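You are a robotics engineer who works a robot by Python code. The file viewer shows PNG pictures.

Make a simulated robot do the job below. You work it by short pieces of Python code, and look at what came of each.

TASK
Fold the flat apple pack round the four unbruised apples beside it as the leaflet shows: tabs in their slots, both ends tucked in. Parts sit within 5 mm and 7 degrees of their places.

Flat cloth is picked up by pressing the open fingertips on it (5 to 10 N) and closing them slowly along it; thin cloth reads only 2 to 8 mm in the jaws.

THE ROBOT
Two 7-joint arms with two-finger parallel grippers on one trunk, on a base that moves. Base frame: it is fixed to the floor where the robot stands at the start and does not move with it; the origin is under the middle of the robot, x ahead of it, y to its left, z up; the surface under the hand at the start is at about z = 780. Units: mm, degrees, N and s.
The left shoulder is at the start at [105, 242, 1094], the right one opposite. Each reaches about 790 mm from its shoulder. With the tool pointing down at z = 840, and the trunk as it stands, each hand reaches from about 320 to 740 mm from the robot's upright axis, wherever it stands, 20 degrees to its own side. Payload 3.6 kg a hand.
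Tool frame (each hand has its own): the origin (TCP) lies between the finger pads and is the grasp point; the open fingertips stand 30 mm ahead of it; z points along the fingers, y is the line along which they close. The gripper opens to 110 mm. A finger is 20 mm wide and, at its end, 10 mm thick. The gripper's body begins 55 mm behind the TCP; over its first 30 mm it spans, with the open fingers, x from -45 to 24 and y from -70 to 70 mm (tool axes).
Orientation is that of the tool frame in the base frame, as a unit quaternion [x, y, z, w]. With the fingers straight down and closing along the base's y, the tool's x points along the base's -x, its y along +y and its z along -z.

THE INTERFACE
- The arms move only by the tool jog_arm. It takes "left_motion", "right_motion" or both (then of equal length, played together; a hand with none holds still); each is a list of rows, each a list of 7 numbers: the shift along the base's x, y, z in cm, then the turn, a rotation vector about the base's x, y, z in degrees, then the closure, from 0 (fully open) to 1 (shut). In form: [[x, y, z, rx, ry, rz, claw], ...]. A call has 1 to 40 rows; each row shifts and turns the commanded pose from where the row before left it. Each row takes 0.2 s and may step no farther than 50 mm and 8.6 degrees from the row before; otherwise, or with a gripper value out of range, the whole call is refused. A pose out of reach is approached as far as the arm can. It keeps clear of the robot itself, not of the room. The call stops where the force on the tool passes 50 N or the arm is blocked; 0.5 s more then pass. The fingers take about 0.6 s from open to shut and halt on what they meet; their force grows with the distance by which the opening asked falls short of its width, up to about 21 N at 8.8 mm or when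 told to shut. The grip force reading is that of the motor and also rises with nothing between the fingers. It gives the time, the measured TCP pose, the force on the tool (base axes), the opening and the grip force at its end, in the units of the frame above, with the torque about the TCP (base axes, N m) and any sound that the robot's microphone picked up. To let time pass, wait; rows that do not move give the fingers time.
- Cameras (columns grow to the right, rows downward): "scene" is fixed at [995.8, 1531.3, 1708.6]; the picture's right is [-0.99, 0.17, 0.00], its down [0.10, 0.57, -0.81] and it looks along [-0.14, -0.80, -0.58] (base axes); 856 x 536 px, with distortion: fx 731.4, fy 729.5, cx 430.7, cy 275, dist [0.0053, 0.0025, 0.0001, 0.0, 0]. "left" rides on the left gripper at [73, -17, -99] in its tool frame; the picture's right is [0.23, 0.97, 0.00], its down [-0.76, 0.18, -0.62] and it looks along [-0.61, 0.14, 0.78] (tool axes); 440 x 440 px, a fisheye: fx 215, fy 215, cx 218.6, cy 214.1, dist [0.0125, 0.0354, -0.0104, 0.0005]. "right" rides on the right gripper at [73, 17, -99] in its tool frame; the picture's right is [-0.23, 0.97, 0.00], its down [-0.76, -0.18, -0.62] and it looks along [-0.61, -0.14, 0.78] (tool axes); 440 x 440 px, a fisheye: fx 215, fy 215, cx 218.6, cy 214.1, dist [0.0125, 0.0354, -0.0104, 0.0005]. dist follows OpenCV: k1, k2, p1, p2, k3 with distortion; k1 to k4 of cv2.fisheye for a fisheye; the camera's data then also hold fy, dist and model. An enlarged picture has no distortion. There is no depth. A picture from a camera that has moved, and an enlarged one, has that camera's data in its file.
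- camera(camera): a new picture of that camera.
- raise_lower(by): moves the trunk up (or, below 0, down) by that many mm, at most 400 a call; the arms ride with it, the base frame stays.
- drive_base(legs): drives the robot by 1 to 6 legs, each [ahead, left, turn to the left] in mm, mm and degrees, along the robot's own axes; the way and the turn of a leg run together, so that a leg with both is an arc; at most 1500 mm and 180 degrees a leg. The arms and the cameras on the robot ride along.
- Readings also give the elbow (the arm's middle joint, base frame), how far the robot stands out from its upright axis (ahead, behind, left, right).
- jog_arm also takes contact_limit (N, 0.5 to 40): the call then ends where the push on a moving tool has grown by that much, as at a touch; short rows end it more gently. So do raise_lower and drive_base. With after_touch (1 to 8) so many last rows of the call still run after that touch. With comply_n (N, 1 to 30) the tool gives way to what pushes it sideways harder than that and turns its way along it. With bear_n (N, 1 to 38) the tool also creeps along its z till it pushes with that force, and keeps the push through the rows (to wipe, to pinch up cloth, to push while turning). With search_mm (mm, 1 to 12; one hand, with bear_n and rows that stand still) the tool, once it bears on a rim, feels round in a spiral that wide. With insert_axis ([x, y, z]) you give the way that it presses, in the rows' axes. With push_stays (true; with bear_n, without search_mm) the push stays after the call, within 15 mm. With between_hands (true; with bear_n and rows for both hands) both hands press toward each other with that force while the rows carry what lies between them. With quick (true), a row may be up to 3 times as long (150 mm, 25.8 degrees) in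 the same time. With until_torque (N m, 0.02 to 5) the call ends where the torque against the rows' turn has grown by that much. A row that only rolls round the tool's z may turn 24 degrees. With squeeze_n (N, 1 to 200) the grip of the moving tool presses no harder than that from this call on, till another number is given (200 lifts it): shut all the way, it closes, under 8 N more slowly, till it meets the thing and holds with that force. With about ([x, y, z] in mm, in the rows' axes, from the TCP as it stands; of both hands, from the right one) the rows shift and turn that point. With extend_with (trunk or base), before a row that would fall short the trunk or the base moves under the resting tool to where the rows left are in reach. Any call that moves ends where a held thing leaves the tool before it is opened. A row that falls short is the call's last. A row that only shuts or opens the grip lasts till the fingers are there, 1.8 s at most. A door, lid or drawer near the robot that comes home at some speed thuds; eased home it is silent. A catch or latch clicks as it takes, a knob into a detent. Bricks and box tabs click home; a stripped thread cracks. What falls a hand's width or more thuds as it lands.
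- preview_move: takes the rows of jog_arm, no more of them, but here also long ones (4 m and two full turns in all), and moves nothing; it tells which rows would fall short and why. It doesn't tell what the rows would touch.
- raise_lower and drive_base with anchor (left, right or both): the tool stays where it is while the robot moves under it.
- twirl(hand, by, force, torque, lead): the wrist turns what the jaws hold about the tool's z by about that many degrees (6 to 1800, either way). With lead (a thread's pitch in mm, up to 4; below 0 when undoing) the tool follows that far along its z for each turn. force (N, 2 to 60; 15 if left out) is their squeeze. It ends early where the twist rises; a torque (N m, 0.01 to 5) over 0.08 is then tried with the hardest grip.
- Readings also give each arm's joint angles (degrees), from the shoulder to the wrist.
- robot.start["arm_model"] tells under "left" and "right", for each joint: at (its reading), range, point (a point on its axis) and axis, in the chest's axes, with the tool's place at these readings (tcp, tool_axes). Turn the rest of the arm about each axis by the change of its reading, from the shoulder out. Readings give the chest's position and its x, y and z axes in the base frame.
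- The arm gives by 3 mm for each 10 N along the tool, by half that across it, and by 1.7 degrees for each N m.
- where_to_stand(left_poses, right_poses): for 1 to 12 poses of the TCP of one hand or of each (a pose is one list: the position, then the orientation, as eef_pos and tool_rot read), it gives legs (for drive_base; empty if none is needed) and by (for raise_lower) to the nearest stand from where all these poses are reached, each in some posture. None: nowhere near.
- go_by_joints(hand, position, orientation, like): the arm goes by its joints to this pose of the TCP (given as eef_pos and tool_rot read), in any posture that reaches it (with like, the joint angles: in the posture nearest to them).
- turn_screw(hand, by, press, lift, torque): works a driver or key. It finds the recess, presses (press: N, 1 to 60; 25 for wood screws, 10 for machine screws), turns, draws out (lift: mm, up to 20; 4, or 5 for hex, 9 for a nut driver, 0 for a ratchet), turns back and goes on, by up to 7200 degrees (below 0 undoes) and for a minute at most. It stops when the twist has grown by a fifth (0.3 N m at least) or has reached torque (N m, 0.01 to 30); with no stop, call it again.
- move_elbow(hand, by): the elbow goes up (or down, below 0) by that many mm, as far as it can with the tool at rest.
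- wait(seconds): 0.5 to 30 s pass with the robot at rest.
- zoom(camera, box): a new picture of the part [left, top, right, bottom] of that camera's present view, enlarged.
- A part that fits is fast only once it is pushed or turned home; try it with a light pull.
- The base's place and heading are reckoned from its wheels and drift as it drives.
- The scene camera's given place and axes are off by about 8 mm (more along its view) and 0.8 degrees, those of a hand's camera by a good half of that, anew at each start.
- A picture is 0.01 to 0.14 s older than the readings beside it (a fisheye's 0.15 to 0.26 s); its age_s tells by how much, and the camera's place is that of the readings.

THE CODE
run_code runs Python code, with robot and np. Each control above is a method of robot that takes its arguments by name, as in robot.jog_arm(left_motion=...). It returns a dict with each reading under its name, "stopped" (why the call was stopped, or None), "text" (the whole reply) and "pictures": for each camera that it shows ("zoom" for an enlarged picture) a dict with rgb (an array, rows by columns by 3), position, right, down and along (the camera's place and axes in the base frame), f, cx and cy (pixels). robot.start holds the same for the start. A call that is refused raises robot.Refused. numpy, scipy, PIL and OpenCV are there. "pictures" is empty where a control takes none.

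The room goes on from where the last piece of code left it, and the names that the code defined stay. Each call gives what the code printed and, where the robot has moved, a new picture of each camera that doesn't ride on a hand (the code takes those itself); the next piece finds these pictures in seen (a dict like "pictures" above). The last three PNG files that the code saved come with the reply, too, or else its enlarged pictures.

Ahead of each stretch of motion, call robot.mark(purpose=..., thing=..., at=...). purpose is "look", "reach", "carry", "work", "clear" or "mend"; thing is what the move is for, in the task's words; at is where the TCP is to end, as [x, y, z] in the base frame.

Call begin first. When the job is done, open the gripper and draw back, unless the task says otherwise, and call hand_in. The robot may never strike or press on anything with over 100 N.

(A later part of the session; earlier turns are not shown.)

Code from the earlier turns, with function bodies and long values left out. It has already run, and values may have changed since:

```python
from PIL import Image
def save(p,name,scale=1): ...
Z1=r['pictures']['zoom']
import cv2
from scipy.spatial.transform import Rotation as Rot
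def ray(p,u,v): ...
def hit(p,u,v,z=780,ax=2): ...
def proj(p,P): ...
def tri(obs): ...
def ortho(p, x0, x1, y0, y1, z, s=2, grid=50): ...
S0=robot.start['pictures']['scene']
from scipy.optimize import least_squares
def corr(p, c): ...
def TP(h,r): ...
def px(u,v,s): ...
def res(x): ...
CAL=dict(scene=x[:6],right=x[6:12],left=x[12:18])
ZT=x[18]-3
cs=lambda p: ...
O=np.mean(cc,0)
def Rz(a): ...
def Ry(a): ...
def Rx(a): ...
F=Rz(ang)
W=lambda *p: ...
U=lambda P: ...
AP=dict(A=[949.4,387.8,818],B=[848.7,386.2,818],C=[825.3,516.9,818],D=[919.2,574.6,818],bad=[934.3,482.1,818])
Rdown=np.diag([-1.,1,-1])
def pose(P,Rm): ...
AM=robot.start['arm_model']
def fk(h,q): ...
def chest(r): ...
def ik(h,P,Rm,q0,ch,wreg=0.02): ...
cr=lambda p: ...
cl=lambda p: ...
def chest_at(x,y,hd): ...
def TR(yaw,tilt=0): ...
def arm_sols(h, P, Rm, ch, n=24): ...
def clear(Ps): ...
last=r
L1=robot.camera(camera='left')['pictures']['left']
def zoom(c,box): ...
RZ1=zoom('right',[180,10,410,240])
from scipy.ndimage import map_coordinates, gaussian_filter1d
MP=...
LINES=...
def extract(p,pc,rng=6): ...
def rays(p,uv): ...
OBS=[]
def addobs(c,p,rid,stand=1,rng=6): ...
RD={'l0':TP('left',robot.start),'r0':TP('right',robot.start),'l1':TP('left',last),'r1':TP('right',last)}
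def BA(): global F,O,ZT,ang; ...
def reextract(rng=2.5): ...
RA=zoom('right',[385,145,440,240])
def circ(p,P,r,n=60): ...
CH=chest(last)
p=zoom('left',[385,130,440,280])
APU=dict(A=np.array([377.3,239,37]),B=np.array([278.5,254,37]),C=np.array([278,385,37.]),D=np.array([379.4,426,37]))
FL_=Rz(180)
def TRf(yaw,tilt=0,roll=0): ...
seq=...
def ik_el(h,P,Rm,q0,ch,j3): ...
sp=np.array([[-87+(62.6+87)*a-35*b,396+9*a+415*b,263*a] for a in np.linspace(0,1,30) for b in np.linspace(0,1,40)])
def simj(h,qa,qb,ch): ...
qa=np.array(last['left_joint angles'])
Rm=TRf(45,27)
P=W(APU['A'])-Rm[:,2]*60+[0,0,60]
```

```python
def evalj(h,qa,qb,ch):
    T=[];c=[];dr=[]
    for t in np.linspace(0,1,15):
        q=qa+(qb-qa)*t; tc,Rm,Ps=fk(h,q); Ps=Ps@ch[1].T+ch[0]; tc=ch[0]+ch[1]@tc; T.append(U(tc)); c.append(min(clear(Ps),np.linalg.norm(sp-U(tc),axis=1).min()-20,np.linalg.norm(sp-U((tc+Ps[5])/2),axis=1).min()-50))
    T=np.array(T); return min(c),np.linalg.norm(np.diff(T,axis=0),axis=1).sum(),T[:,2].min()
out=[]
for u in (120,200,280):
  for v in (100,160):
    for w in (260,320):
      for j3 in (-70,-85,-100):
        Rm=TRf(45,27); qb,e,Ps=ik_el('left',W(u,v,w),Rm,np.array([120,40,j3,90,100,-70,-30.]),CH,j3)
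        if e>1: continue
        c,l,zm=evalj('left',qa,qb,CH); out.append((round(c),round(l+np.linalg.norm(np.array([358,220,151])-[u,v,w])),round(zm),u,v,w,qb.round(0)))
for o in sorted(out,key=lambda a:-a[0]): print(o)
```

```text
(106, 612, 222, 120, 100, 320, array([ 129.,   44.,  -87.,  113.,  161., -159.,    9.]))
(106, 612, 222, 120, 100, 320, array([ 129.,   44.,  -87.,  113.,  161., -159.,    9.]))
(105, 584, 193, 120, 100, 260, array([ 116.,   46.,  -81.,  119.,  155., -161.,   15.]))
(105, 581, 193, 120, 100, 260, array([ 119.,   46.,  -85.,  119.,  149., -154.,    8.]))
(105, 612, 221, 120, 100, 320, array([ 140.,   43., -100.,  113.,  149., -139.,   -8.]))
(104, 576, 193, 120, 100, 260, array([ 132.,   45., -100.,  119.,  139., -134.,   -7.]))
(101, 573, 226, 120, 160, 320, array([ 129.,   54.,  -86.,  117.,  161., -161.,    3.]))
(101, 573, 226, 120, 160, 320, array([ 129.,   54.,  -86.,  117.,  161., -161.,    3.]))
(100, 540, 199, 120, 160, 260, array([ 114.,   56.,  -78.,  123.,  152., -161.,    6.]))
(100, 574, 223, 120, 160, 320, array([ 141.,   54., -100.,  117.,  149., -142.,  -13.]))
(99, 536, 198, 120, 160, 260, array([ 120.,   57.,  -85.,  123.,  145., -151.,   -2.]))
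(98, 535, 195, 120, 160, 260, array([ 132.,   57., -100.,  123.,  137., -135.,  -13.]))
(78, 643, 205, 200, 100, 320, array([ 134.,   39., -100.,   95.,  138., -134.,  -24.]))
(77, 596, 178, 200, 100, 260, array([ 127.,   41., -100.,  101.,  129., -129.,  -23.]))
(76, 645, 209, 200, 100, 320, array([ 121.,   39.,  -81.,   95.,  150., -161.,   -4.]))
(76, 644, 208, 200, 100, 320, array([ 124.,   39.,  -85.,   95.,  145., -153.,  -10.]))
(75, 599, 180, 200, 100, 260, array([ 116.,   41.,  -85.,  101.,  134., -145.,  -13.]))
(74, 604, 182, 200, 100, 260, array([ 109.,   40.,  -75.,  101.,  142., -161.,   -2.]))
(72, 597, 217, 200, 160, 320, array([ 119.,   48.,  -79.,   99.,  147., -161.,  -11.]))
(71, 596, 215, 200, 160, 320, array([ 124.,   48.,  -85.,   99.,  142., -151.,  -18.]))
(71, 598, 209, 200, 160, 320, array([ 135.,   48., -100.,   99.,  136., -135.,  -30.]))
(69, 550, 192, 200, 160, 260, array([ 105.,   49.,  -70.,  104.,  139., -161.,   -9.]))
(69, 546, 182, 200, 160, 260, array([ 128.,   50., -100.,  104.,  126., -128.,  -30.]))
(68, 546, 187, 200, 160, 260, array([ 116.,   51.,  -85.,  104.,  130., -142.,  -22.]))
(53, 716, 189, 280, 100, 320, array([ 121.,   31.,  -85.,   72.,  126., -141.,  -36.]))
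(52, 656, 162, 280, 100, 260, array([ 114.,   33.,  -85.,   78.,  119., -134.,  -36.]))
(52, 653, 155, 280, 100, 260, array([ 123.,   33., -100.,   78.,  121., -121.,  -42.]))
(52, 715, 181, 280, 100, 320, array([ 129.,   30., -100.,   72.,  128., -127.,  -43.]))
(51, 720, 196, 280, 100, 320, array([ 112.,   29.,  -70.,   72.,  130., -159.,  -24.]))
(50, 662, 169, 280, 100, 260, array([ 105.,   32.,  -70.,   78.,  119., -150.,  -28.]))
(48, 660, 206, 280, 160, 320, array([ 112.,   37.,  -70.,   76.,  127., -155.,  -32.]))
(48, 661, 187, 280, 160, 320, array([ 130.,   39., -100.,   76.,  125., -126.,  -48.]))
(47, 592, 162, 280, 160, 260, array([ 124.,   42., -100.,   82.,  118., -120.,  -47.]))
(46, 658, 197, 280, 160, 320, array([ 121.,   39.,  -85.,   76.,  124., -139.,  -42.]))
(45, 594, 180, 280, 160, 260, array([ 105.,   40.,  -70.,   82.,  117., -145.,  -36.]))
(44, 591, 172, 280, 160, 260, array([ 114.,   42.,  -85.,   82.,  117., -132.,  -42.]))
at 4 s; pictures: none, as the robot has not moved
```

```python
HB=85.9; LB=80.3; LT=172.1; LFW=78.6; HW=1.5   # back hinge u, back wall, top, front wall, hinge height
def dv(a): a=np.radians(a); return np.array([np.cos(a),0,np.sin(a)])
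def wrap_pose(a1,a2,a3,al=35,side=1,sg=32,depth=18):
    # absolute panel angles; fingertip centre sg below the third hinge, depth inside the right edge
    H3=np.array([HB,0,HW])+LB*dv(a1)+LT*dv(a2); d=dv(a3); v=np.array([0,1.,0]); ca,sa=np.cos(np.radians(al)),np.sin(np.radians(al))
    z=ca*v+sa*d; x=side*(ca*d-sa*v); y=np.cross(z,x)
    tip=H3+sg*d+v*(-86.2+depth)
    return W(tip-30*z),F@np.stack([x,y,z],1)
path=[(70,70,70),(88,90,92),(90,120,130),(90,150,180),(90,168,235),(90,175,268),(90,180,270)]
for side in (1,-1):
  for q0 in ([100,50,-90,80,-90,90,0],[100,50,-90,80,60,-90,0]):
    for j7 in (-120,120):
        q=np.array(q0,float); q[6]=j7; print(side,q0[5],j7)
        for a in path:
            P,Rm=wrap_pose(*a,side=side); q,e,Ps=ik_el('right',P,Rm,q,CH,-85); print('   ',a,q.round(0),round(e,1),U(Ps[3]).round(0),U(Ps[5]).round(0))
```

```text
1 90 -120
    (70, 70, 70) [  81.   19.  -85.   75.   21.   57. -131.] 0.0 [ -74. -437.  198.] [ 140. -248.  150.]
    (88, 90, 92) [  80.   25.  -85.   91.   14.   61. -151.] 0.0 [ -92. -469.  196.] [  92. -248.  160.]
    (90, 120, 130) [  71.   28.  -76.   99.  -19.   70. -169.] 0.0 [-117. -477.  163.] [  60. -248.  159.]
    (90, 150, 180) [  44.   19.  -42.  114.  -90.   93. -169.] 31.1 [-185. -426.   63.] [   9. -253.  190.]
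    (90, 168, 235) [ 109.   31. -120.  134.  -90.   13. -169.] 41.5 [ -89. -505.  326.] [ -81. -240.  208.]
    (90, 175, 268) [ 108.   32. -122.  133. -123.   13. -169.] 0.1 [ -92. -509.  317.] [ -82. -248.  191.]
    (90, 180, 270) [ 103.   33. -121.  132. -130.   16. -169.] 0.1 [ -96. -513.  294.] [ -86. -248.  176.]
1 90 120
    (70, 70, 70) [ 114.    2. -144.   85.   69.  111.  169.] 52.5 [ -32. -368.  344.] [  96. -224.  128.]
    (88, 90, 92) [ 116.   11. -138.   91.   47.  103.  169.] 0.1 [ -45. -412.  356.] [  92. -248.  160.]
    (90, 120, 130) [  90.   28. -101.   99.    4.   75.  169.] 0.0 [ -85. -485.  241.] [  60. -248.  159.]
    (90, 150, 180) [ 77.  32. -85. 107. -42.  71. 158.] 0.0 [-115. -497.  190.] [  31. -248.  168.]
    (90, 168, 235) [ 77.  37. -85. 123. -81.  55. 150.] 0.0 [-131. -519.  196.] [ -29. -248.  195.]
    (90, 175, 268) [  72.   40.  -85.  133. -118.   48.  154.] 0.0 [-152. -529.  179.] [ -82. -248.  191.]
    (90, 180, 270) [  69.   40.  -85.  132. -121.   47.  152.] 0.0 [-160. -528.  168.] [ -86. -248.  176.]
1 -90 -120
    (70, 70, 70) [  81.   19.  -85.   75.   21.   57. -131.] 0.0 [ -74. -437.  198.] [ 140. -248.  150.]
    (88, 90, 92) [  80.   25.  -85.   91.   14.   61. -151.] 0.0 [ -92. -469.  196.] [  92. -248.  160.]
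    (90, 120, 130) [  71.   28.  -76.   99.  -19.   70. -169.] 0.0 [-117. -477.  163.] [  60. -248.  159.]
    (90, 150, 180) [  44.   19.  -42.  114.  -90.   93. -169.] 31.1 [-185. -426.   63.] [   9. -253.  190.]
    (90, 168, 235) [ 109.   31. -120.  134.  -90.   13. -169.] 41.5 [ -89. -505.  326.] [ -81. -240.  208.]
    (90, 175, 268) [ 108.   32. -122.  133. -123.   13. -169.] 0.1 [ -92. -509.  317.] [ -82. -248.  191.]
    (90, 180, 270) [ 103.   33. -121.  132. -130.   16. -169.] 0.1 [ -96. -513.  294.] [ -86. -248.  176.]
1 -90 120
    (70, 70, 70) [  81.   19.  -85.   75. -128.  -57.   80.] 0.0 [ -74. -437.  198.] [ 140. -248.  150.]
    (88, 90, 92) [  80.   25.  -85.   91. -133.  -61.   62.] 0.0 [ -92. -469.  196.] [  92. -248.  160.]
    (90, 120, 130) [  78.   28.  -85.   99. -151.  -71.   42.] 0.0 [-105. -484.  190.] [  60. -248.  159.]
    (90, 150, 180) [  97.   29. -109.  107. -161.  -66.   -6.] 0.0 [ -84. -493.  271.] [  31. -248.  168.]
    (90, 168, 235) [ 120.   23. -133.  123. -161.  -28.  -75.] 0.0 [ -73. -468.  378.] [ -28. -248.  195.]
    (90, 175, 268) [ 108.   32. -122.  133. -123.   13. -169.] 0.1 [ -92. -509.  317.] [ -82. -248.  191.]
    (90, 180, 270) [ 103.   33. -121.  132. -130.   16. -169.] 0.1 [ -96. -513.  294.] [ -86. -248.  176.]
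-1 90 -120
    (70, 70, 70) [  81.   19.  -85.   75. -128.  -57. -100.] 0.0 [ -74. -437.  198.] [ 140. -248.  150.]
    (88, 90, 92) [  80.   25.  -85.   91. -133.  -61. -118.] 0.0 [ -92. -469.  196.] [  92. -248.  160.]
    (90, 120, 130) [  78.   28.  -85.   99. -151.  -71. -138.] 0.0 [-105. -484.  190.] [  60. -248.  159.]
    (90, 150, 180) [  93.   26. -103.  100. -161.  -80. -169.] 32.0 [ -79. -479.  250.] [  59. -238.  166.]
    (90, 168, 235) [  83.    9.  -89.   69. -161. -129. -169.] 158.1 [ -57. -390.  200.] [ 142. -188.  143.]
    (90, 175, 268) [  56.   11.  -48.   79. -161. -161. -163.] 203.7 [-127. -394.   97.] [ 121. -248.  133.]
    (90, 180, 270) [  56.   11.  -50.   74. -161. -161. -169.] 208.9 [-126. -390.   96.] [ 125. -248.  106.]
-1 90 120
    (70, 70, 70) [ 81.  19. -85.  75.  21.  57.  49.] 0.0 [ -74. -437.  198.] [ 140. -248.  150.]
    (88, 90, 92) [ 80.  25. -85.  91.  14.  61.  29.] 0.0 [ -92. -469.  196.] [  92. -248.  160.]
    (90, 120, 130) [ 78.  28. -85.  99. -10.  71.   3.] 0.0 [-105. -484.  190.] [  60. -248.  159.]
    (90, 150, 180) [ 77.  32. -85. 107. -42.  71. -22.] 0.0 [-115. -497.  190.] [  31. -248.  168.]
    (90, 168, 235) [ 77.  37. -85. 123. -81.  55. -30.] 0.0 [-131. -519.  196.] [ -28. -248.  195.]
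    (90, 175, 268) [  72.   40.  -85.  133. -118.   48.  -26.] 0.0 [-152. -529.  179.] [ -82. -248.  191.]
    (90, 180, 270) [  69.   40.  -85.  132. -121.   47.  -28.] 0.0 [-160. -528.  168.] [ -86. -248.  176.]
-1 -90 -120
    (70, 70, 70) [  81.   19.  -85.   75. -128.  -57. -100.] 0.0 [ -74. -437.  198.] [ 140. -248.  150.]
    (88, 90, 92) [  80.   25.  -85.   91. -133.  -61. -118.] 0.0 [ -92. -469.  196.] [  92. -248.  160.]
    (90, 120, 130) [  78.   28.  -85.   99. -151.  -71. -138.] 0.0 [-105. -484.  190.] [  60. -248.  159.]
    (90, 150, 180) [  93.   26. -103.  100. -161.  -80. -169.] 32.0 [ -79. -479.  250.] [  59. -238.  166.]
    (90, 168, 235) [  83.    9.  -89.   69. -161. -129. -169.] 158.1 [ -57. -390.  200.] [ 142. -188.  143.]
    (90, 175, 268) [  56.   11.  -48.   79. -161. -161. -163.] 203.7 [-127. -394.   97.] [ 121. -248.  133.]
    (90, 180, 270) [  56.   11.  -50.   74. -161. -161. -169.] 208.9 [-126. -390.   96.] [ 125. -248.  106.]
-1 -90 120
    (70, 70, 70) [ 81.  19. -85.  75.  21.  57.  49.] 0.0 [ -74. -437.  198.] [ 140. -248.  150.]
    (88, 90, 92) [ 80.  25. -85.  91.  14.  61.  29.] 0.0 [ -92. -469.  196.] [  92. -248.  160.]
    (90, 120, 130) [ 78.  28. -85.  99. -10.  71.   3.] 0.0 [-105. -484.  190.] [  60. -248.  159.]
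    (90, 150, 180) [ 77.  32. -85. 107. -42.  71. -22.] 0.0 [-115. -497.  190.] [  31. -248.  168.]
    (90, 168, 235) [ 77.  37. -85. 123. -81.  55. -30.] 0.0 [-131. -519.  196.] [ -28. -248.  195.]
    (90, 175, 268) [  72.   40.  -85.  133. -118.   48.  -26.] 0.0 [-152. -529.  179.] [ -82. -248.  191.]
    (90, 180, 270) [  69.   40.  -85.  132. -121.   47.  -28.] 0.0 [-160. -528.  168.] [ -86. -248.  176.]
at 4 s; pictures: none, as the robot has not moved
```

```python
P,Rm=wrap_pose(70,70,70,side=-1); PRs=P+F@[0,-120,0]; RRs=Rm
qR,e,Ps=ik_el('right',PRs,RRs,np.array([81,30,-85,75,21,57,49.]),CH,-95); print(qR,e)
simj('right',np.array(last['right_joint angles']),qR,CH)
RLw=TRf(45,27); PLw=W(100,150,320); qL,e,Ps=ik_el('left',PLw,RLw,np.array([120,40,-105,90,100,-70,-30.]),CH,-105); print(qL,e); simj('left',qa,qL,CH)
from scipy.spatial.transform import Slerp
CMD={h:TP(h,last) for h in AM}; CLAW=dict(left=0.,right=0.)
def claw_of(mm): return float(np.clip(1-mm/110,0,1))
def plan(h,wps,speed=35,rspeed=7.5,blend=0,n=None):
    """wps: list of (P,R,claw); returns absolute samples, one per row, eased at both ends"""
    Ps=[CMD[h][0]]+[np.array(w[0],float) for w in wps]; Rs=[CMD[h][1]]+[w[1] for w in wps]; cl_=[CLAW[h]]
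    for w in wps: cl_.append(cl_[-1] if len(w)<3 or w[2] is None else w[2])
    sps=speed if np.ndim(speed) else [speed]*len(wps)
    d=[max(np.linalg.norm(Ps[i+1]-Ps[i])/sps[i],np.degrees(Rot.from_matrix(Rs[i+1]@Rs[i].T).magnitude())/rspeed,abs(cl_[i+1]-cl_[i])*3,1e-3) for i in range(len(wps))]
    t=np.concatenate([[0],np.cumsum(d)]); T=t[-1]; sl=Slerp(t,Rot.from_matrix(Rs)); Ps=np.array(Ps)
    n=n or int(np.ceil(T+1))
    wgt=np.ones(n); 
    if n>2: wgt[0]=wgt[-1]=.5
    ts=np.clip(np.cumsum(wgt)/wgt.sum()*T,0,T); out=[]
    for x in ts:
        b=min(blend,x,T-x); xs=np.linspace(x-b,x+b,9)
        out.append((np.array([np.interp(xs,t,Ps[:,k]).mean() for k in range(3)]),sl(x).as_matrix(),float(np.interp(x,t,cl_))))
    return out
def rows_of(h,S):
    P,Rm=CMD[h]; rows=[]
    for P2,R2,c in S:
        rows.append([float(a) for a in (*((P2-P)/10),*np.degrees(Rot.from_matrix(R2@Rm.T).as_rotvec()),c)]); P,Rm=P2,R2
    return rows
def rep(r,hs=('left','right')):
    print('t',r['time_s'],'stopped',r['stopped'],'chest',r['chest position'],[l for l in r['text'].split('\n') if not l.startswith(('left_','right_','time_s','trunk travel','robot x','stands out','chest '))])
    for h in hs:
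        P,Rm=TP(h,r); print(' ',h,'uvw',U(P),'err',F.T@(P-CMD[h][0]),np.degrees(F.T@Rot.from_matrix(Rm@CMD[h][1].T).as_rotvec()),'F',F.T@r[h+'_ft_force'],'M',(F.T@r[h+'_wrist_torque']*100).round(0),'open',r[h+'_opening'],r[h+'_gripper_force'],'\n    q',np.round(r[h+'_joint angles']),'el',U(r[h+'_elbow']).round(0))
def run(left=None,right=None,preview=False,**kw):
    global last
    S={h:s for h,s in (('left',left),('right',right)) if s}
    n=max(len(s) for s in S.values()); S={h:list(s)+[s[-1]]*(n-len(s)) for h,s in S.items()}
    args={h+'_motion':rows_of(h,s) for h,s in S.items()}
    if preview: t=robot.preview_move(**args)['text']; print(n,'rows:',t); return t
    r=robot.jog_arm(**args,**kw); last=r
    for h,s in S.items():
        CLAW[h]=s[-1][2]
        CMD[h]=TP(h,r) if (r['stopped'] or 'bear_n' in kw or 'comply_n' in kw) else (s[-1][0],s[-1][1])
    rep(r,S); return r
def hold(h,n,claw=None): return [(CMD[h][0],CMD[h][1],CLAW[h] if claw is None else claw)]*n
def gbj(h,P,Rm,like):
    global last
    r=robot.go_by_joints(hand=h,position=list(map(float,P)),orientation=list(map(float,Rot.from_matrix(Rm).as_quat())),like=list(map(float,like))); last=r; CMD[h]=(np.array(P),Rm); rep(r,(h,)); return r
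def mark(pu,th,P): robot.mark(purpose=pu,thing=th,at=[round(float(a),1) for a in P])
```

```text
[ 88.1  32.4 -95.   75.9  20.8  73.8  48.8] 6.4288490992246736e-12
0.0 tcp [  -1. -158.  275.] z [-0.  0. -1.] el [ -88. -434.  458.] wr [  -1. -158.  465.] 601 565
0.1 tcp [ -16. -148.  265.] z [-0.2  0.1 -1. ] el [ -81. -443.  436.] wr [  27. -174.  448.] 609 556
0.2 tcp [ -25. -137.  263.] z [-0.4  0.3 -0.9] el [ -75. -451.  414.] wr [  53. -192.  427.] 619 546
0.3 tcp [ -28. -127.  268.] z [-0.6  0.4 -0.7] el [ -72. -459.  391.] wr [  77. -211.  402.] 632 537
0.4 tcp [ -21. -119.  278.] z [-0.6  0.6 -0.5] el [ -70. -467.  368.] wr [  98. -231.  374.] 647 529
0.5 tcp [  -5. -116.  288.] z [-0.6  0.7 -0.3] el [ -71. -474.  344.] wr [ 116. -253.  342.] 664 525
0.6 tcp [  21. -119.  297.] z [-0.6  0.8 -0.1] el [ -73. -481.  321.] wr [ 129. -275.  307.] 684 527
0.7 tcp [  55. -130.  300.] z [-0.4  0.9  0.2] el [ -77. -487.  299.] wr [ 139. -297.  270.] 707 536
0.8 tcp [  95. -149.  295.] z [-0.3  0.9  0.3] el [ -84. -493.  277.] wr [ 144. -321.  231.] 731 556
0.9 tcp [ 137. -177.  280.] z [-0.   0.9  0.5] el [ -92. -499.  255.] wr [ 145. -344.  191.] 756 587
1.0 tcp [ 177. -213.  253.] z [0.2 0.8 0.5] el [-101. -504.  235.] wr [ 140. -368.  150.] 781 628
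[ 146.6   52.9 -105.   120.3  149.4 -137.4  -12.3] 1.0200975844254703e-13
0.0 tcp [  7. 183. 242.] z [ 0.  0. -1.] el [-184.  380.  523.] wr [  7. 182. 432.] 278 224
0.1 tcp [  8. 218. 251.] z [ 0.  -0.1 -1. ] el [-218.  417.  487.] wr [  1. 233. 440.] 252 190
0.2 tcp [  7. 239. 248.] z [ 0.1 -0.2 -1. ] el [-236.  444.  442.] wr [ -3. 272. 435.] 227 169
0.3 tcp [ 10. 245. 239.] z [ 0.1 -0.3 -1. ] el [-234.  461.  395.] wr [ -1. 293. 423.] 203 163
0.4 tcp [ 17. 236. 230.] z [ 0.  -0.3 -0.9] el [-216.  467.  355.] wr [ 10. 295. 410.] 183 169
0.5 tcp [ 29. 218. 225.] z [ 0.  -0.3 -0.9] el [-183.  464.  327.] wr [ 27. 280. 404.] 169 185
0.6 tcp [ 42. 196. 227.] z [-0.  -0.3 -1. ] el [-144.  452.  318.] wr [ 43. 251. 408.] 160 208
0.7 tcp [ 57. 174. 236.] z [ 0.  -0.2 -1. ] el [-105.  434.  328.] wr [ 54. 212. 422.] 157 230
0.8 tcp [ 72. 157. 254.] z [ 0.1 -0.1 -1. ] el [-74. 411. 356.] wr [ 57. 168. 443.] 161 248
0.9 tcp [ 87. 149. 281.] z [ 0.2  0.1 -1. ] el [-56. 386. 399.] wr [ 51. 126. 466.] 182 258
1.0 tcp [100. 150. 320.] z [ 0.3  0.3 -0.9] el [-57. 359. 451.] wr [ 39.  89. 489.] 227 264
at 4 s; pictures: none, as the robot has not moved
```

```python
mark('reach','front wall of the apple pack',PRs)
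gbj('right',PRs,RRs,qR)
RA_=TRf(45,27); PA=W(APU['A'])-RA_[:,2]*22
mark('reach','first unbruised apple',PA)
PLw=W(110,150,280); qL,e,Ps=ik_el('left',PLw,RLw,qL,CH,-105); print(qL,evalj('left',qa,qL,CH))
gbj('left',PLw,RLw,qL)
S=plan('left',[(PA-RA_[:,2]*30+[0,0,55],RA_,claw_of(92))],speed=45); run(left=S,preview=True)
```

```text
Traceback (most recent call last):
  File "code21", line 2, in <module>
    gbj('right',PRs,RRs,qR)
    ~~~^^^^^^^^^^^^^^^^^^^^
  File "code20", line 46, in gbj
    r=robot.go_by_joints(hand=h,position=list(map(float,P)),orientation=list(map(float,Rot.from_matrix(Rm).as_quat())),like=list(map(float,like))); last=r; CMD[h]=(np.array(P),Rm); rep(r,(h,)); return r
Refused: it found no way there; nothing moved
at 4 s; pictures: scene
```

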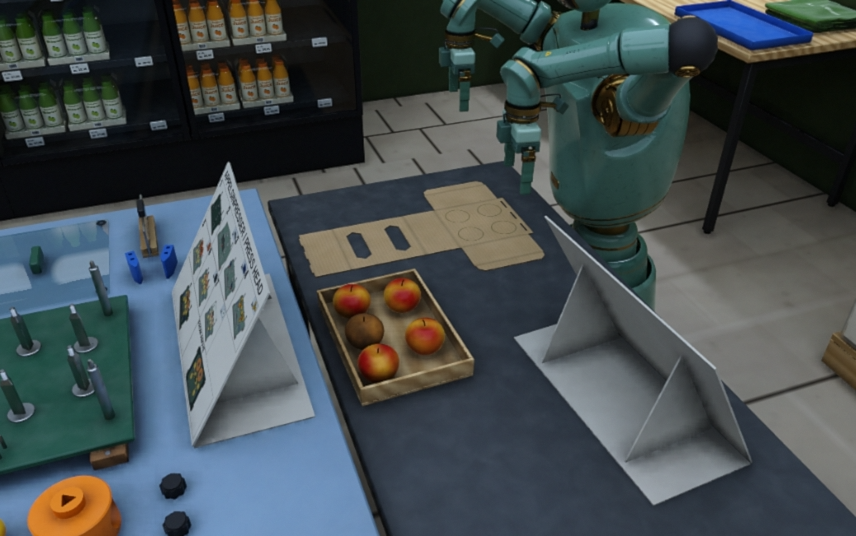

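```python
q0=np.array(last['right_joint angles'])
print(np.degrees(Rot.from_matrix(RRs@CMD['right'][1].T).as_rotvec()))
S=plan('right',[(PRs,RRs,claw_of(60))],rspeed=8.3); run(right=S,preview=True)
wps=[(CMD['right'][0]+(PRs-CMD['right'][0])*t,CH[1]@fk('right',q0+(qR-q0)*t)[1],claw_of(60)*t) for t in (.25,.5,.75)]+[(PRs,RRs,claw_of(60))]
wps=[(a,Rot.from_matrix(b).as_matrix(),c) for a,b,c in wps]
S2=plan('right',wps,rspeed=8.3); run(right=S2,preview=True)
print(robot.where_to_stand(right_poses=[pose(PRs,RRs)])['text'])
for a in path: print(a,robot.where_to_stand(right_poses=[pose(*wrap_pose(*a,side=-1))])['text'].replace('\n',' '))
q=q0
for s in S[::3]:
    q,e,Ps=ik_el('right',s[0],s[1],q,CH,-92); print(q.round(0),round(e,1))
```

```text
[104.  -72.2  35.9]
17 rows: right hand would fall short: row 12, 13, 14, 15, 16, 17 (row 12: joint 7 at its end (1 is at the shoulder); short by 6.0 mm and 4.0 degrees; another posture of the arm reaches the last pose; with extend_with the robot looks for a place from which the rows are in reach)
33 rows: every row is in reach
legs: []
by: -100.0
(70, 70, 70) legs: [] by: -100.0
(88, 90, 92) legs: [] by: 0.0
(90, 120, 130) legs: [] by: 0.0
(90, 150, 180) legs: [] by: 0.0
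(90, 168, 235) legs: [] by: 0.0
(90, 175, 268) legs: [] by: 0.0
(90, 180, 270) legs: [] by: 0.0
[ 132.   20.  -92.  108.  -97.  104. -126.] 0.0
[ 128.   34.  -92.  119. -101.   77. -122.] 0.0
[ 118.   45.  -92.  124. -108.   49. -122.] 0.0
[ 105.   51.  -92.  121.  -99.   17. -136.] 0.0
[  94.   48.  -92.  106. -140.  -24.  -90.] 0.0
[  87.   35.  -92.   81. -124.  -65.  -91.] 0.0
at 4 s; pictures: scene
```

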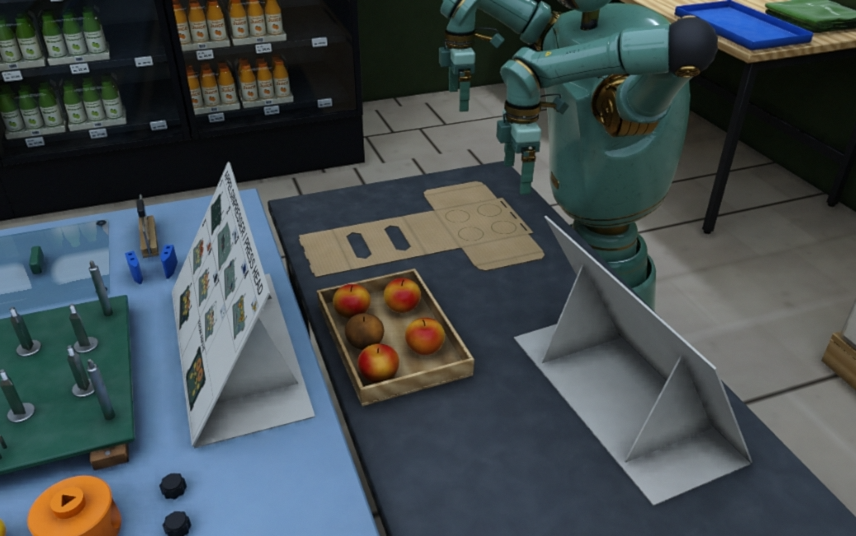

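```python
RA_=TRf(45,27); PA=W(APU['A'])-RA_[:,2]*22
print(robot.where_to_stand(left_poses=[pose(PA,RA_)])['text'])
mark('reach','first unbruised apple',PA)
PLw=W(110,150,280); qL,e,Ps=ik_el('left',PLw,RLw,qL,CH,-105); print(qL,evalj('left',qa,qL,CH))
gbj('left',PLw,RLw,qL)
S=plan('left',[(PA-RA_[:,2]*30+[0,0,55],RA_,claw_of(92))],speed=45); run(left=S,preview=True)
```

```text
legs: []
by: -200.0
[ 140.1   54.1 -105.   122.5  140.6 -132.8  -13.5] (np.float64(104.31553772593642), np.float64(263.62170049991363), np.float64(205.2198323139288))
t 7.9 stopped None chest [312.4, -43.5, 1097.7] []
  left uvw [111.4 149.9 279.6] err [ 1.4 -0.1 -0.4] [0.2 0.1 0. ] F [-0.2  0.5 -0.8] M [ 1. -0.  2.] open 110.2 0.0 
    q [ 141.   54. -105.  123.  141. -133.  -13.] el [-43. 361. 431.]
8 rows: every row is in reach
at 8 s; pictures: scene
```

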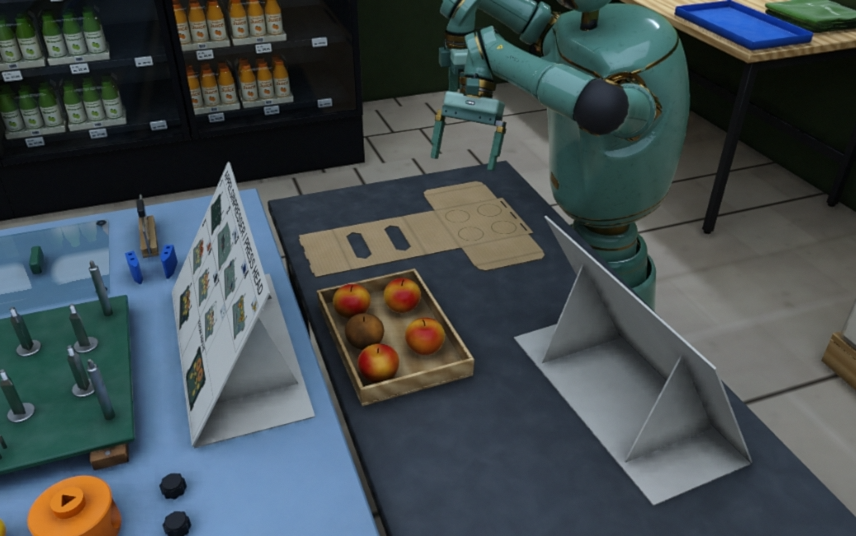

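```python
def cam(c): return robot.camera(camera=c)['pictures'][c]
def zoom_at(c,P,half,base=None):
    p=base or cam(c); uv=proj(corr(p,CAL[c]),P)[0]; H,Wd=p['rgb'].shape[:2]; hx=half*Wd/H
    x=np.clip(uv[0],hx,Wd-hx); y=np.clip(uv[1],half,H-half)
    return zoom(c,[x-hx,y-half,x+hx,y+half])
L2=cam('left'); RD['l2']=TP('left',last)
pz=[zoom_at('left',W(255,0,3),70,L2),zoom_at('left',W(0,40,3),70,L2)]
print([addobs('left',p,'l2',1,4) for p in [L2]+pz]); BA()
LT2=zoom_at('left',W(330,330,37),85,L2)
Image.fromarray(np.hstack([L2['rgb'],LT2['rgb']])).resize((1760,880),Image.LANCZOS).save('a.png')
for n,Rm in (('A',RA_),('D',TRf(40,33)),('C',TRf(105,25)),('B',TRf(0,-10))):
    P=W(APU[n])-Rm[:,2]*22; print(n); run(left=plan('left',[(P-Rm[:,2]*30+[0,0,55],Rm,claw_of(92)),(P,Rm)],speed=45),preview=True)
```

```text
[62, 54, 26]
cost 329.8359389530552 1511
{'scene': array([ 6.38,  3.49, 10.78, -0.23,  0.27, -0.02]), 'right': array([-2.12,  1.75,  2.48,  0.32,  0.24, -0.03]), 'left': array([-1.5 ,  3.5 ,  4.37, -0.14,  0.29, -0.29])}
O [610.5   86.41 780.58] 9.99704106807205 sd [0.38 0.39 0.52 0.07] drift [-2.53  0.33  0.05]
{'un': -97.12, 'hw': 86.38, 'eu': 83.24, 'vt': 187.46, 'c': 41.8, 'rc': 28.67, 's0': -89.8, 's1': -85.1, 'w1a': 189.22, 'w1b': 224.68, 'w2a': 280.95, 'w2b': 316.37, 'ut': 420.83}
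[[ 0.04  0.38  0.93  0.01  0.03  0.04]
 [-0.09 -0.37 -0.4   0.03  0.07 -0.03]
 [ 0.86  0.54  0.47  0.02  0.08 -0.01]
 [-0.21  1.11 -0.69  0.01 -0.05  0.03]
 [-0.54 -1.65 -0.29 -0.1   0.07  0.03]]
[2.   0.75 2.27 0.02 0.06 0.04 0.24 0.21 0.26 0.06 0.07 0.07 0.21 0.22 0.26 0.06 0.06 0.06]
A
10 rows: every row is in reach
D
12 rows: every row is in reach
C
11 rows: every row is in reach
B
11 rows: every row is in reach
at 8 s; pictures: scene, a.png
```

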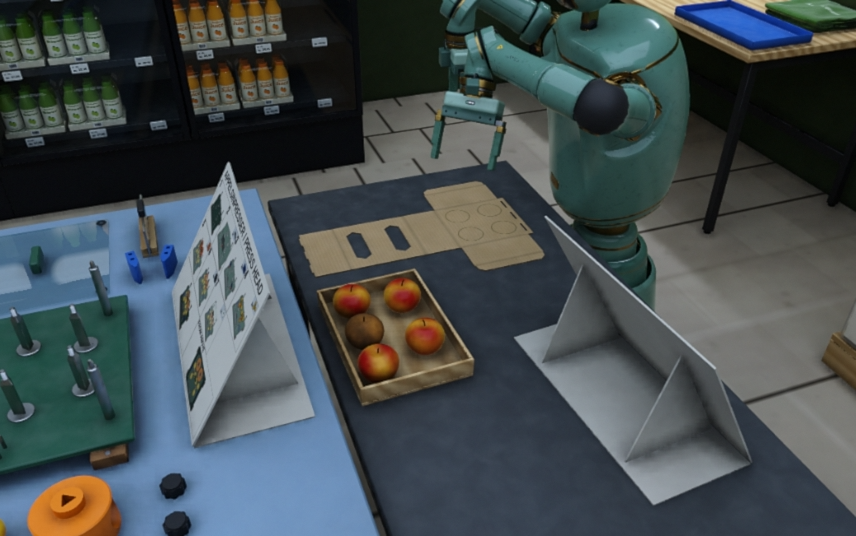

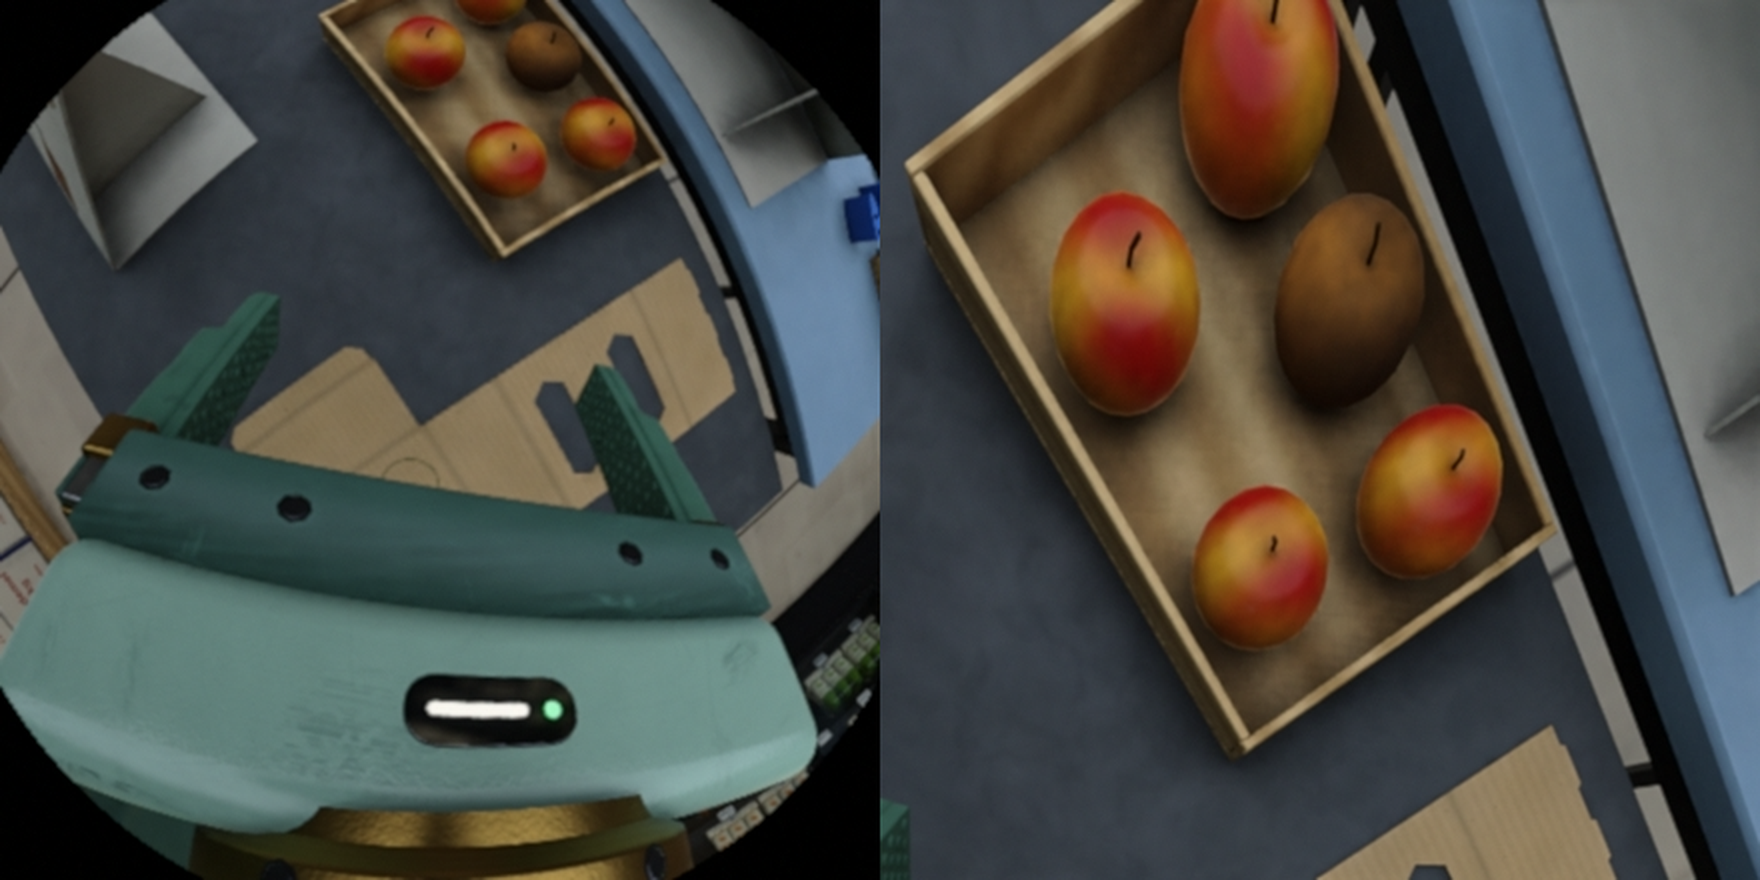

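```python
for n,a,b in (('A',(406,169),(1452,469)),('B',(679,138),(1272,552)),('C',(801,353),(1130,267)),('D',(551,499),(1274,22))):
    X,e=tri([(cs(Z1),*px(*a,1.5)),(cl(LT2),*px(b[0]-880,b[1],2))]); print('stem foot',n,U(X),np.round(e,1),APU[n])
PA=W(APU['A'])-RA_[:,2]*22
wps=[(CMD['right'][0]+(PRs-CMD['right'][0])*t,Rot.from_matrix(CH[1]@fk('right',q0+(qR-q0)*t)[1]).as_matrix(),claw_of(60)*t) for t in (.25,.5,.75)]+[(PRs,RRs,claw_of(60))]
SRr=plan('right',wps,rspeed=16)
SLl=plan('left',[(PA-RA_[:,2]*25+[0,0,50],RA_,claw_of(90))],n=len(SRr))
t=run(left=SLl,right=SRr,preview=True)
if 'short' not in t:
    mark('reach','first unbruised apple',PA)
    run(left=SLl,right=SRr,quick=True)
    L3=cam('left'); p3=zoom_at('left',W(APU['A']),75,L3)
    Image.fromarray(np.hstack([L3['rgb'],p3['rgb']])).resize((1760,880),Image.LANCZOS).save('a.png')
```

```text
stem foot A [377.4 239.1  61.9] [0.1 0.1] [377.3 239.   37. ]
stem foot B [278.4 254.1  61.4] [0.1 0.1] [278.5 254.   37. ]
stem foot C [278.  385.   61.8] [0.3 0.3] [278. 385.  37.]
stem foot D [379.6 427.   62.1] [0.5 0.5] [379.4 426.   37. ]
18 rows: every row is in reach
t 13.1 stopped None chest [312.1, -43.5, 1098.6] ["left joints allow a turn about the tool's z of: [90.0, -240.0]", "right joints allow a turn about the tool's z of: [150.0, -270.0]"]
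  left uvw [362.7 224.4 130.6] err [0.4 0.5 1.7] [-0.2 -0.1  0.1] F [ 0.  -0.4 -0.1] M [-1. -1.  2.] open 88.9 0.1 
    q [102.  38. -90.  57.  93. -98. -74.] el [ 34. 280. 306.]
  right uvw [ 175.9 -214.   253.1] err [-0.9 -0.5  0.2] [0.1 0.2 0. ] F [ 0.3 -0.9 -1.2] M [ 1. -4. -3.] open 58.8 0.1 
    q [  97.   31. -110.   76.   31.   81.   40.] el [ -85. -501.  269.]
at 13 s; pictures: scene, a.png
```

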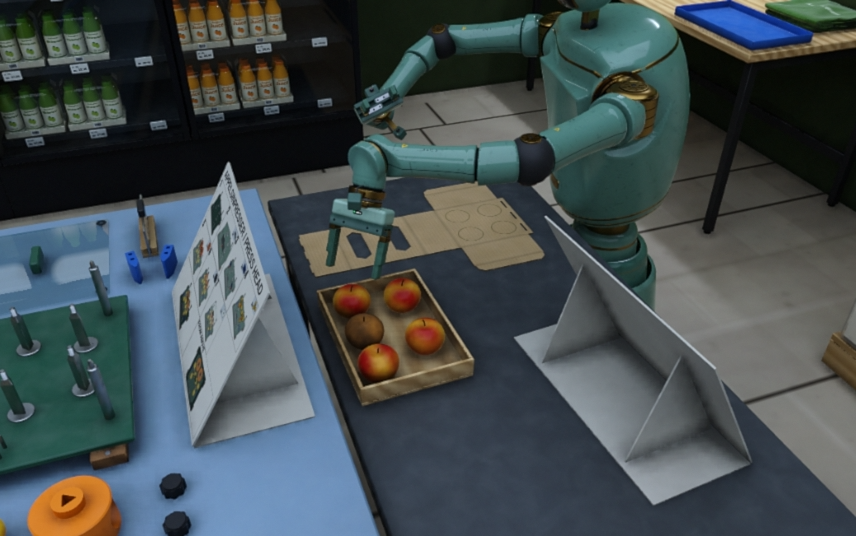

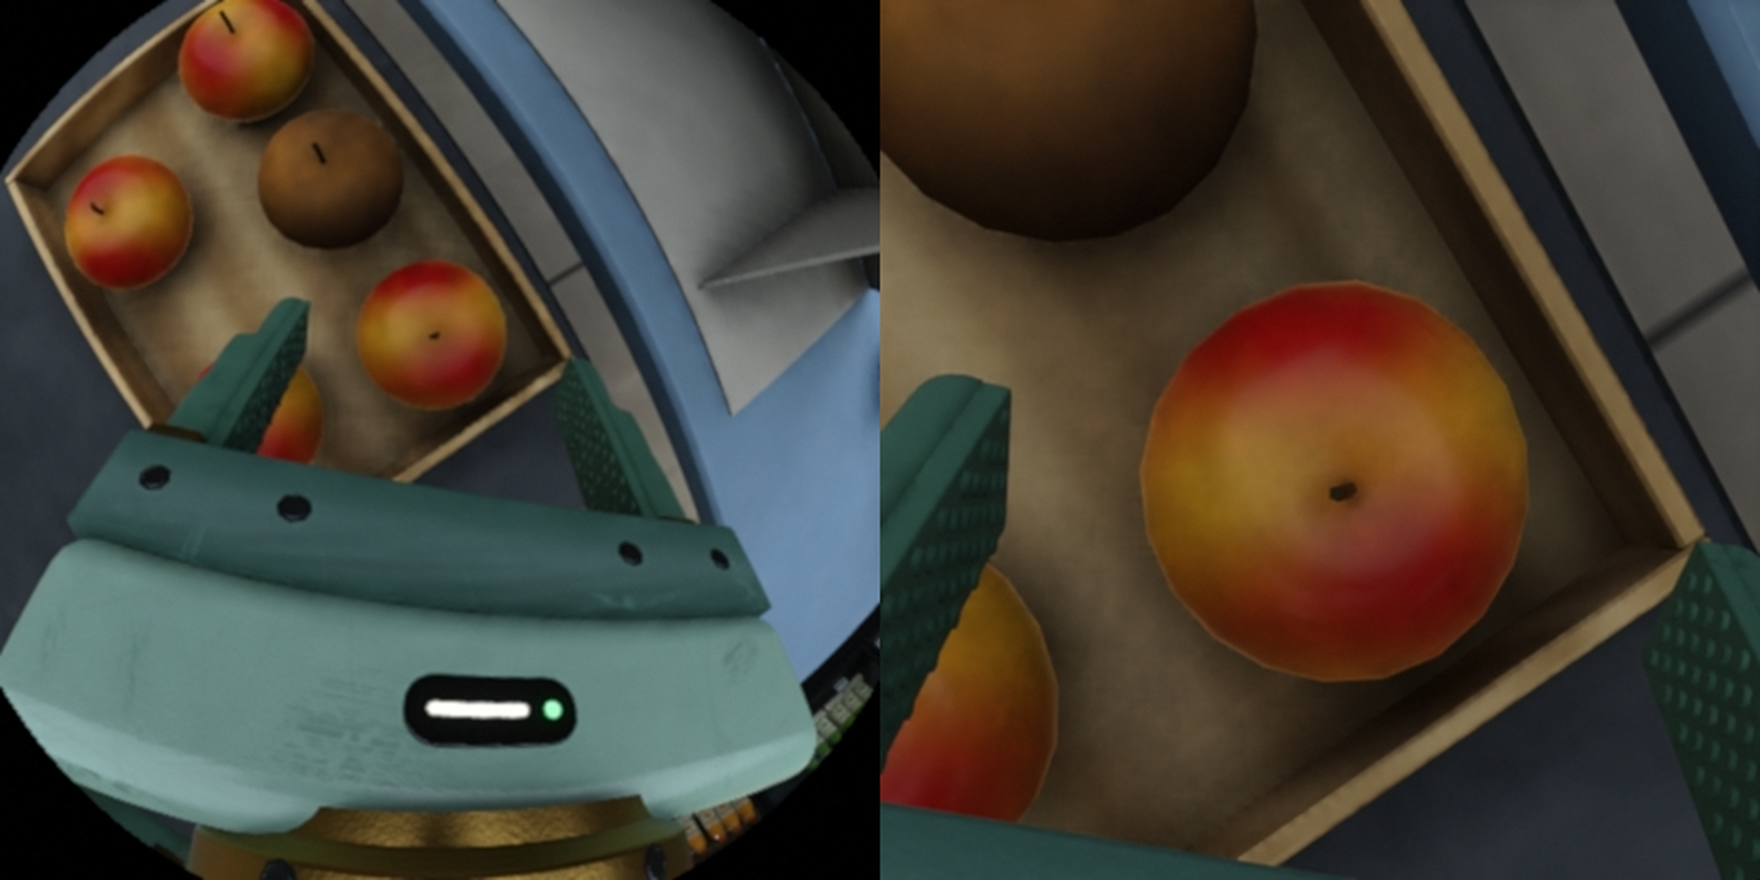

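```python
def apple_fit(p,Pu,w=37):
    pc=p; im=p['rgb'].astype(float); C=W(Pu[0],Pu[1],w); d=C-pc['position']; D=np.linalg.norm(d); d/=D
    a=np.cross(d,[1.,0,0]); a/=np.linalg.norm(a); b=np.cross(d,a); rs=np.arange(28,45,.1); E=[]
    sat=(im[...,0]-im[...,2])/(im[...,0]+im[...,2]+20)
    for th in np.linspace(0,2*np.pi,90,endpoint=False):
        e=np.cos(th)*a+np.sin(th)*b; uv=proj(pc,C+rs[:,None]*e)
        if uv.min()<1 or uv[:,0].max()>im.shape[1]-2 or uv[:,1].max()>im.shape[0]-2: continue
        pr=gaussian_filter1d(map_coordinates(sat,[uv[:,1],uv[:,0]],order=1),4,order=1); i=pr.argmin()
        if 3<i<len(rs)-4: E.append(rs[i]*np.array([np.cos(th),np.sin(th)]))
    E=np.array(E); s=least_squares(lambda x:np.linalg.norm(E-x[:2],axis=1)-x[2],[0,0,36],loss='cauchy',f_scale=.7)
    X=C+s.x[0]*a+s.x[1]*b; dd=X-pc['position']; X=pc['position']+dd*(C[2]-pc['position'][2])/dd[2]
    return U(X),round(2*s.x[2]/np.sqrt(1+(s.x[2]/D)**2),1),int((abs(s.fun)<1).sum())
print(apple_fit(cl(p3),APU['A']))
for n in 'ACD': print(n,apple_fit(cl(L3),APU[n]))
print('inner corner',U(hit(cl(p3),*px(1680-880,546,2),ZT+40)),U(hit(cl(p3),*px(1365-880,0,2),ZT+40)),U(hit(cl(p3),*px(1240-880,856,2),ZT+40)))
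def finger_pts(P,Rm,op):
    out=[]
    for sg in (1,-1):
        for z in np.arange(30,-30,-1.):
            th=10 if z>6 else 14
            for x in (-10,10):
                for y in (0,th): out.append(U(P+Rm@[x,sg*(op/2+y),z]))
    return np.array(out)
for n,Rm,dep in (('A',RA_,22),('D',TRf(40,33),24),('D',TRf(35,33),24),('C',TRf(105,25),22),('C',TRf(112,25),22),('B',TRf(0,-10),22)):
    fp=finger_pts(W(APU[n])-Rm[:,2]*dep,Rm,82); fp=fp[fp[:,2]<41]; print(n,fp.min(0),fp.max(0))
```

```text
(array([378.7, 237.1,  37. ]), np.float64(72.4), 77)
A (array([378.3, 238.2,  37. ]), np.float64(70.9), 83)
C (array([279.8, 383.8,  37. ]), np.float64(68.9), 79)
D (array([380. , 427.1,  37. ]), np.float64(71.8), 53)
inner corner [429.7 191.3  40. ] [427.3 303.9  40. ] [322.9 187.5  40. ]
A [332.  193.8  25.3] [422.2 283.9  40.6]
D [335.6 377.7  26.5] [421.1 472.6  40.8]
D [338.4 376.   26.5] [418.2 474.5  40.8]
C [225.5 359.4  25.5] [330.6 410.2  40.9]
C [226.1 354.   25.5] [330.1 415.6  40.9]
B [267.3 203.   27.4] [289.2 305.   40.7]
at 13 s; pictures: none, as the robot has not moved
```

```python
APU['A']=np.array([378.3,237.6,37]); RA_=TRf(49,27); PA=W(APU['A'])-RA_[:,2]*22
fp=finger_pts(PA,RA_,82); fp=fp[fp[:,2]<41]; print(fp.min(0),fp.max(0))
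mark('reach','first unbruised apple',PA)
S=plan('left',[(PA-RA_[:,2]*10+[0,0,20],RA_,claw_of(83)),(PA,RA_)],speed=[22,12],blend=.5)
S+=[(PA,RA_,1.0)]
run(left=S,squeeze_n=12)
L4=cam('left'); p4=zoom_at('left',W(APU['A']),80,L4)
print(apple_fit(cl(p4),APU['A']))
Image.fromarray(np.hstack([L4['rgb'],p4['rgb']])).resize((1320,660),Image.LANCZOS).save('a.png')
```

```text
[331.3 194.3  25.3] [425.  280.5  40.6]
t 15.9 stopped None chest [312.3, -43.5, 1098.5] ["left joints allow a turn about the tool's z of: [90.0, -240.0]"]
  left uvw [372.5 229.9  55.7] err [ 0.7 -0.1 -0.9] [ 0.1 -0.2 -0.1] F [-1.1  0.5 -0.2] M [1. 3. 0.] open 70.1 12.5 
    q [ 95.  32. -90.  46.  87. -89. -76.] el [ 43. 255. 270.]
(array([377.2, 237.1,  37. ]), np.float64(71.6), 70)
at 16 s; pictures: scene, a.png
```

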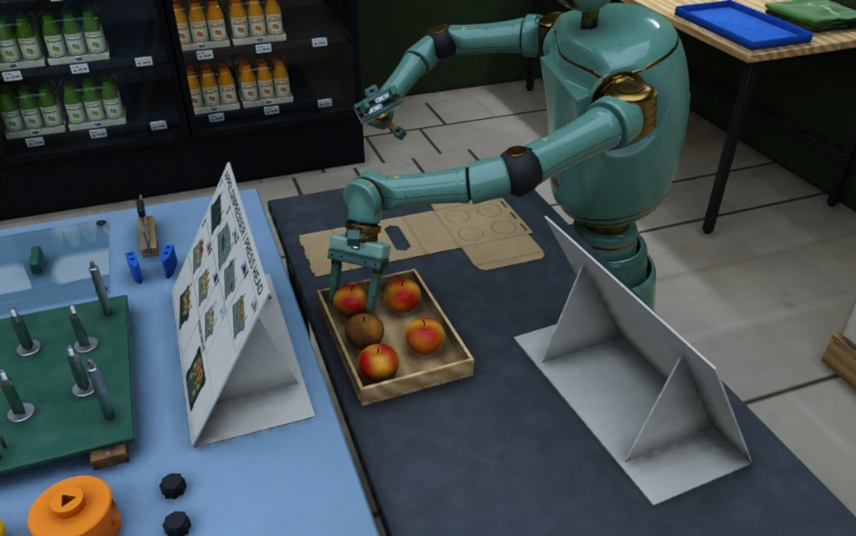

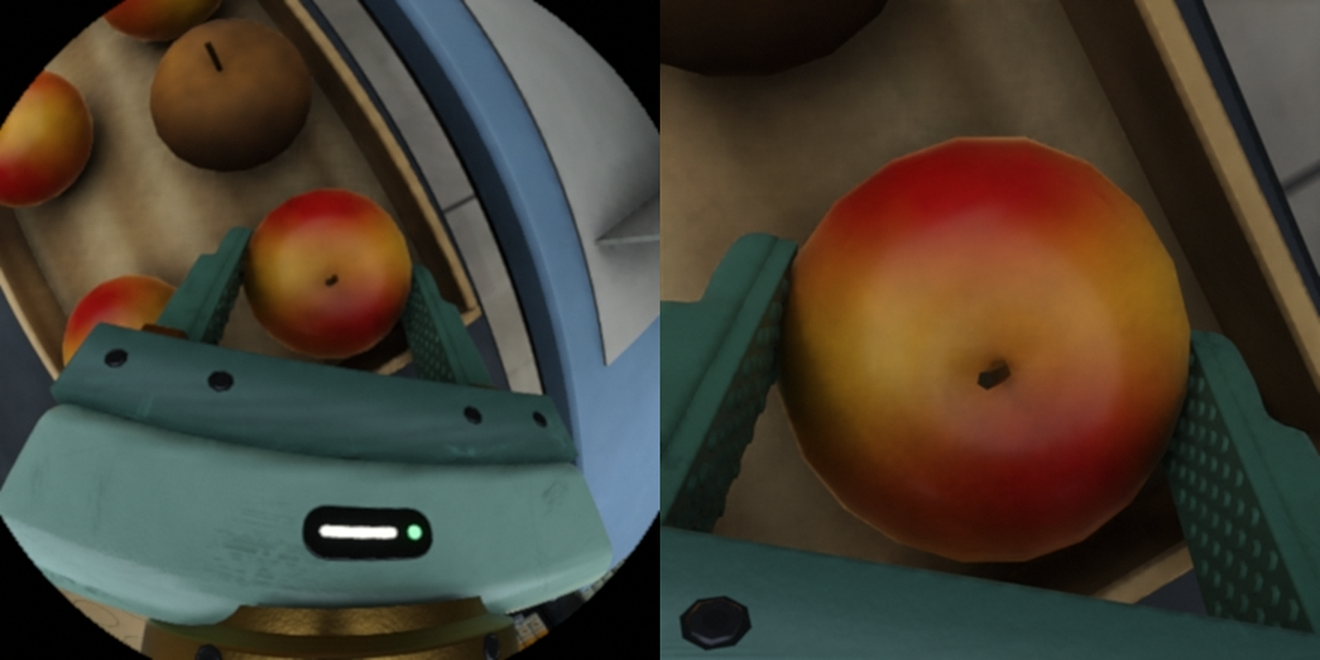

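```python
def inhand(p,Pu):
    X=W(apple_fit(cl(p),Pu,Pu[2])[0]); P,Rm=TP('left',last); return Rm.T@(X-P)
off=inhand(p4,APU['A']); print(off)
c=MP['c']; Rp=TRf(45,27); Pp=W(c,-c,35)-Rp@off
mark('carry','first unbruised apple',Pp)
up=np.array([0,0,1.])
S=plan('left',[(PA+85*up,RA_),(Pp+F@[60,50,80],Rp),(Pp+14*up,Rp)],speed=[28,42,25],blend=1.0)
if 'short' not in run(left=S,preview=True): run(left=S)
def overlay(p,curves,s=2,col=(0,255,255)):
    im=cv2.resize(p['rgb'],None,fx=s,fy=s,interpolation=cv2.INTER_CUBIC)
    for cv in curves:
        cv=np.array(cv,float); cv=np.concatenate([np.linspace(cv[i],cv[i+1],8) for i in range(len(cv)-1)]) if len(cv)<30 else cv
        Pw=O+cv@F.T; ok=(Pw-p['position'])@p['along']>5
        if ok.sum()<2: continue
        uv=(proj(p,Pw[ok])+.5)*s-.5; cv2.polylines(im,[np.round(np.clip(uv,-5000,5000)*8).astype(np.int32)],False,col,1,cv2.LINE_AA,3)
    return im
def packoff(c,ps,rng=5):
    """shift (du,dv,dyaw) of the flat parts against the model, from these pictures"""
    E=[]
    for p in ps:
        pc=corr(p,CAL[c])
        for a in extract(p,pc,rng): E.append((a[0],a[1],U(hit(pc,a[2],a[3],ZT+3))[:2]))
    def f(x):
        R2=Rz(x[2])[:2,:2]; o=[]
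        for k,i,Q in E:
            Q=R2.T@(Q-x[:2])
            o.append(Q[LINES[i][0]]-LINES[i][1]*MP[LINES[i][2]] if k=='l' else np.linalg.norm(Q-np.array(i)*MP['c'])-MP['rc'])
        return np.array(o+list(x*.02))
    s=least_squares(f,np.zeros(3),loss='cauchy',f_scale=.5); return s.x.round(2),len(E),int((abs(s.fun)<.7).sum())-3
L5=cam('left'); P,Rm=TP('left',last); Xa=U(P+Rm@off); p5=zoom_at('left',W(Xa),110,L5)
print('apple',Xa,apple_fit(cl(p5),Xa,Xa[2]),'pack',packoff('left',[L5,p5]))
Image.fromarray(np.hstack([L5['rgb'],p5['rgb']])).resize((1320,660),Image.LANCZOS).save('a.png')
```

```text
[-1.  -1.2 20.6]
17 rows: every row is in reach
t 19.8 stopped None chest [312.5, -43.6, 1097.7] ["left joints allow a turn about the tool's z of: [210.0, -180.0]"]
  left uvw [ 37.5 -48.6  68.2] err [0.9 0.  0.5] [ 0.1 -0.1 -0.1] F [-0.3 -0.7 -1.3] M [-3.  2.  0.] open 70.0 12.2 
    q [ 112.   13. -112.  118.  116. -115.   18.] el [ 60. 145. 346.]
apple [ 42.7 -41.7  49.5] (array([ 44.3, -41.2,  49.5]), np.float64(70.4), 68) pack (array([-0.7, -2.2,  0.4]), 167, 71)
at 20 s; pictures: scene, a.png
```

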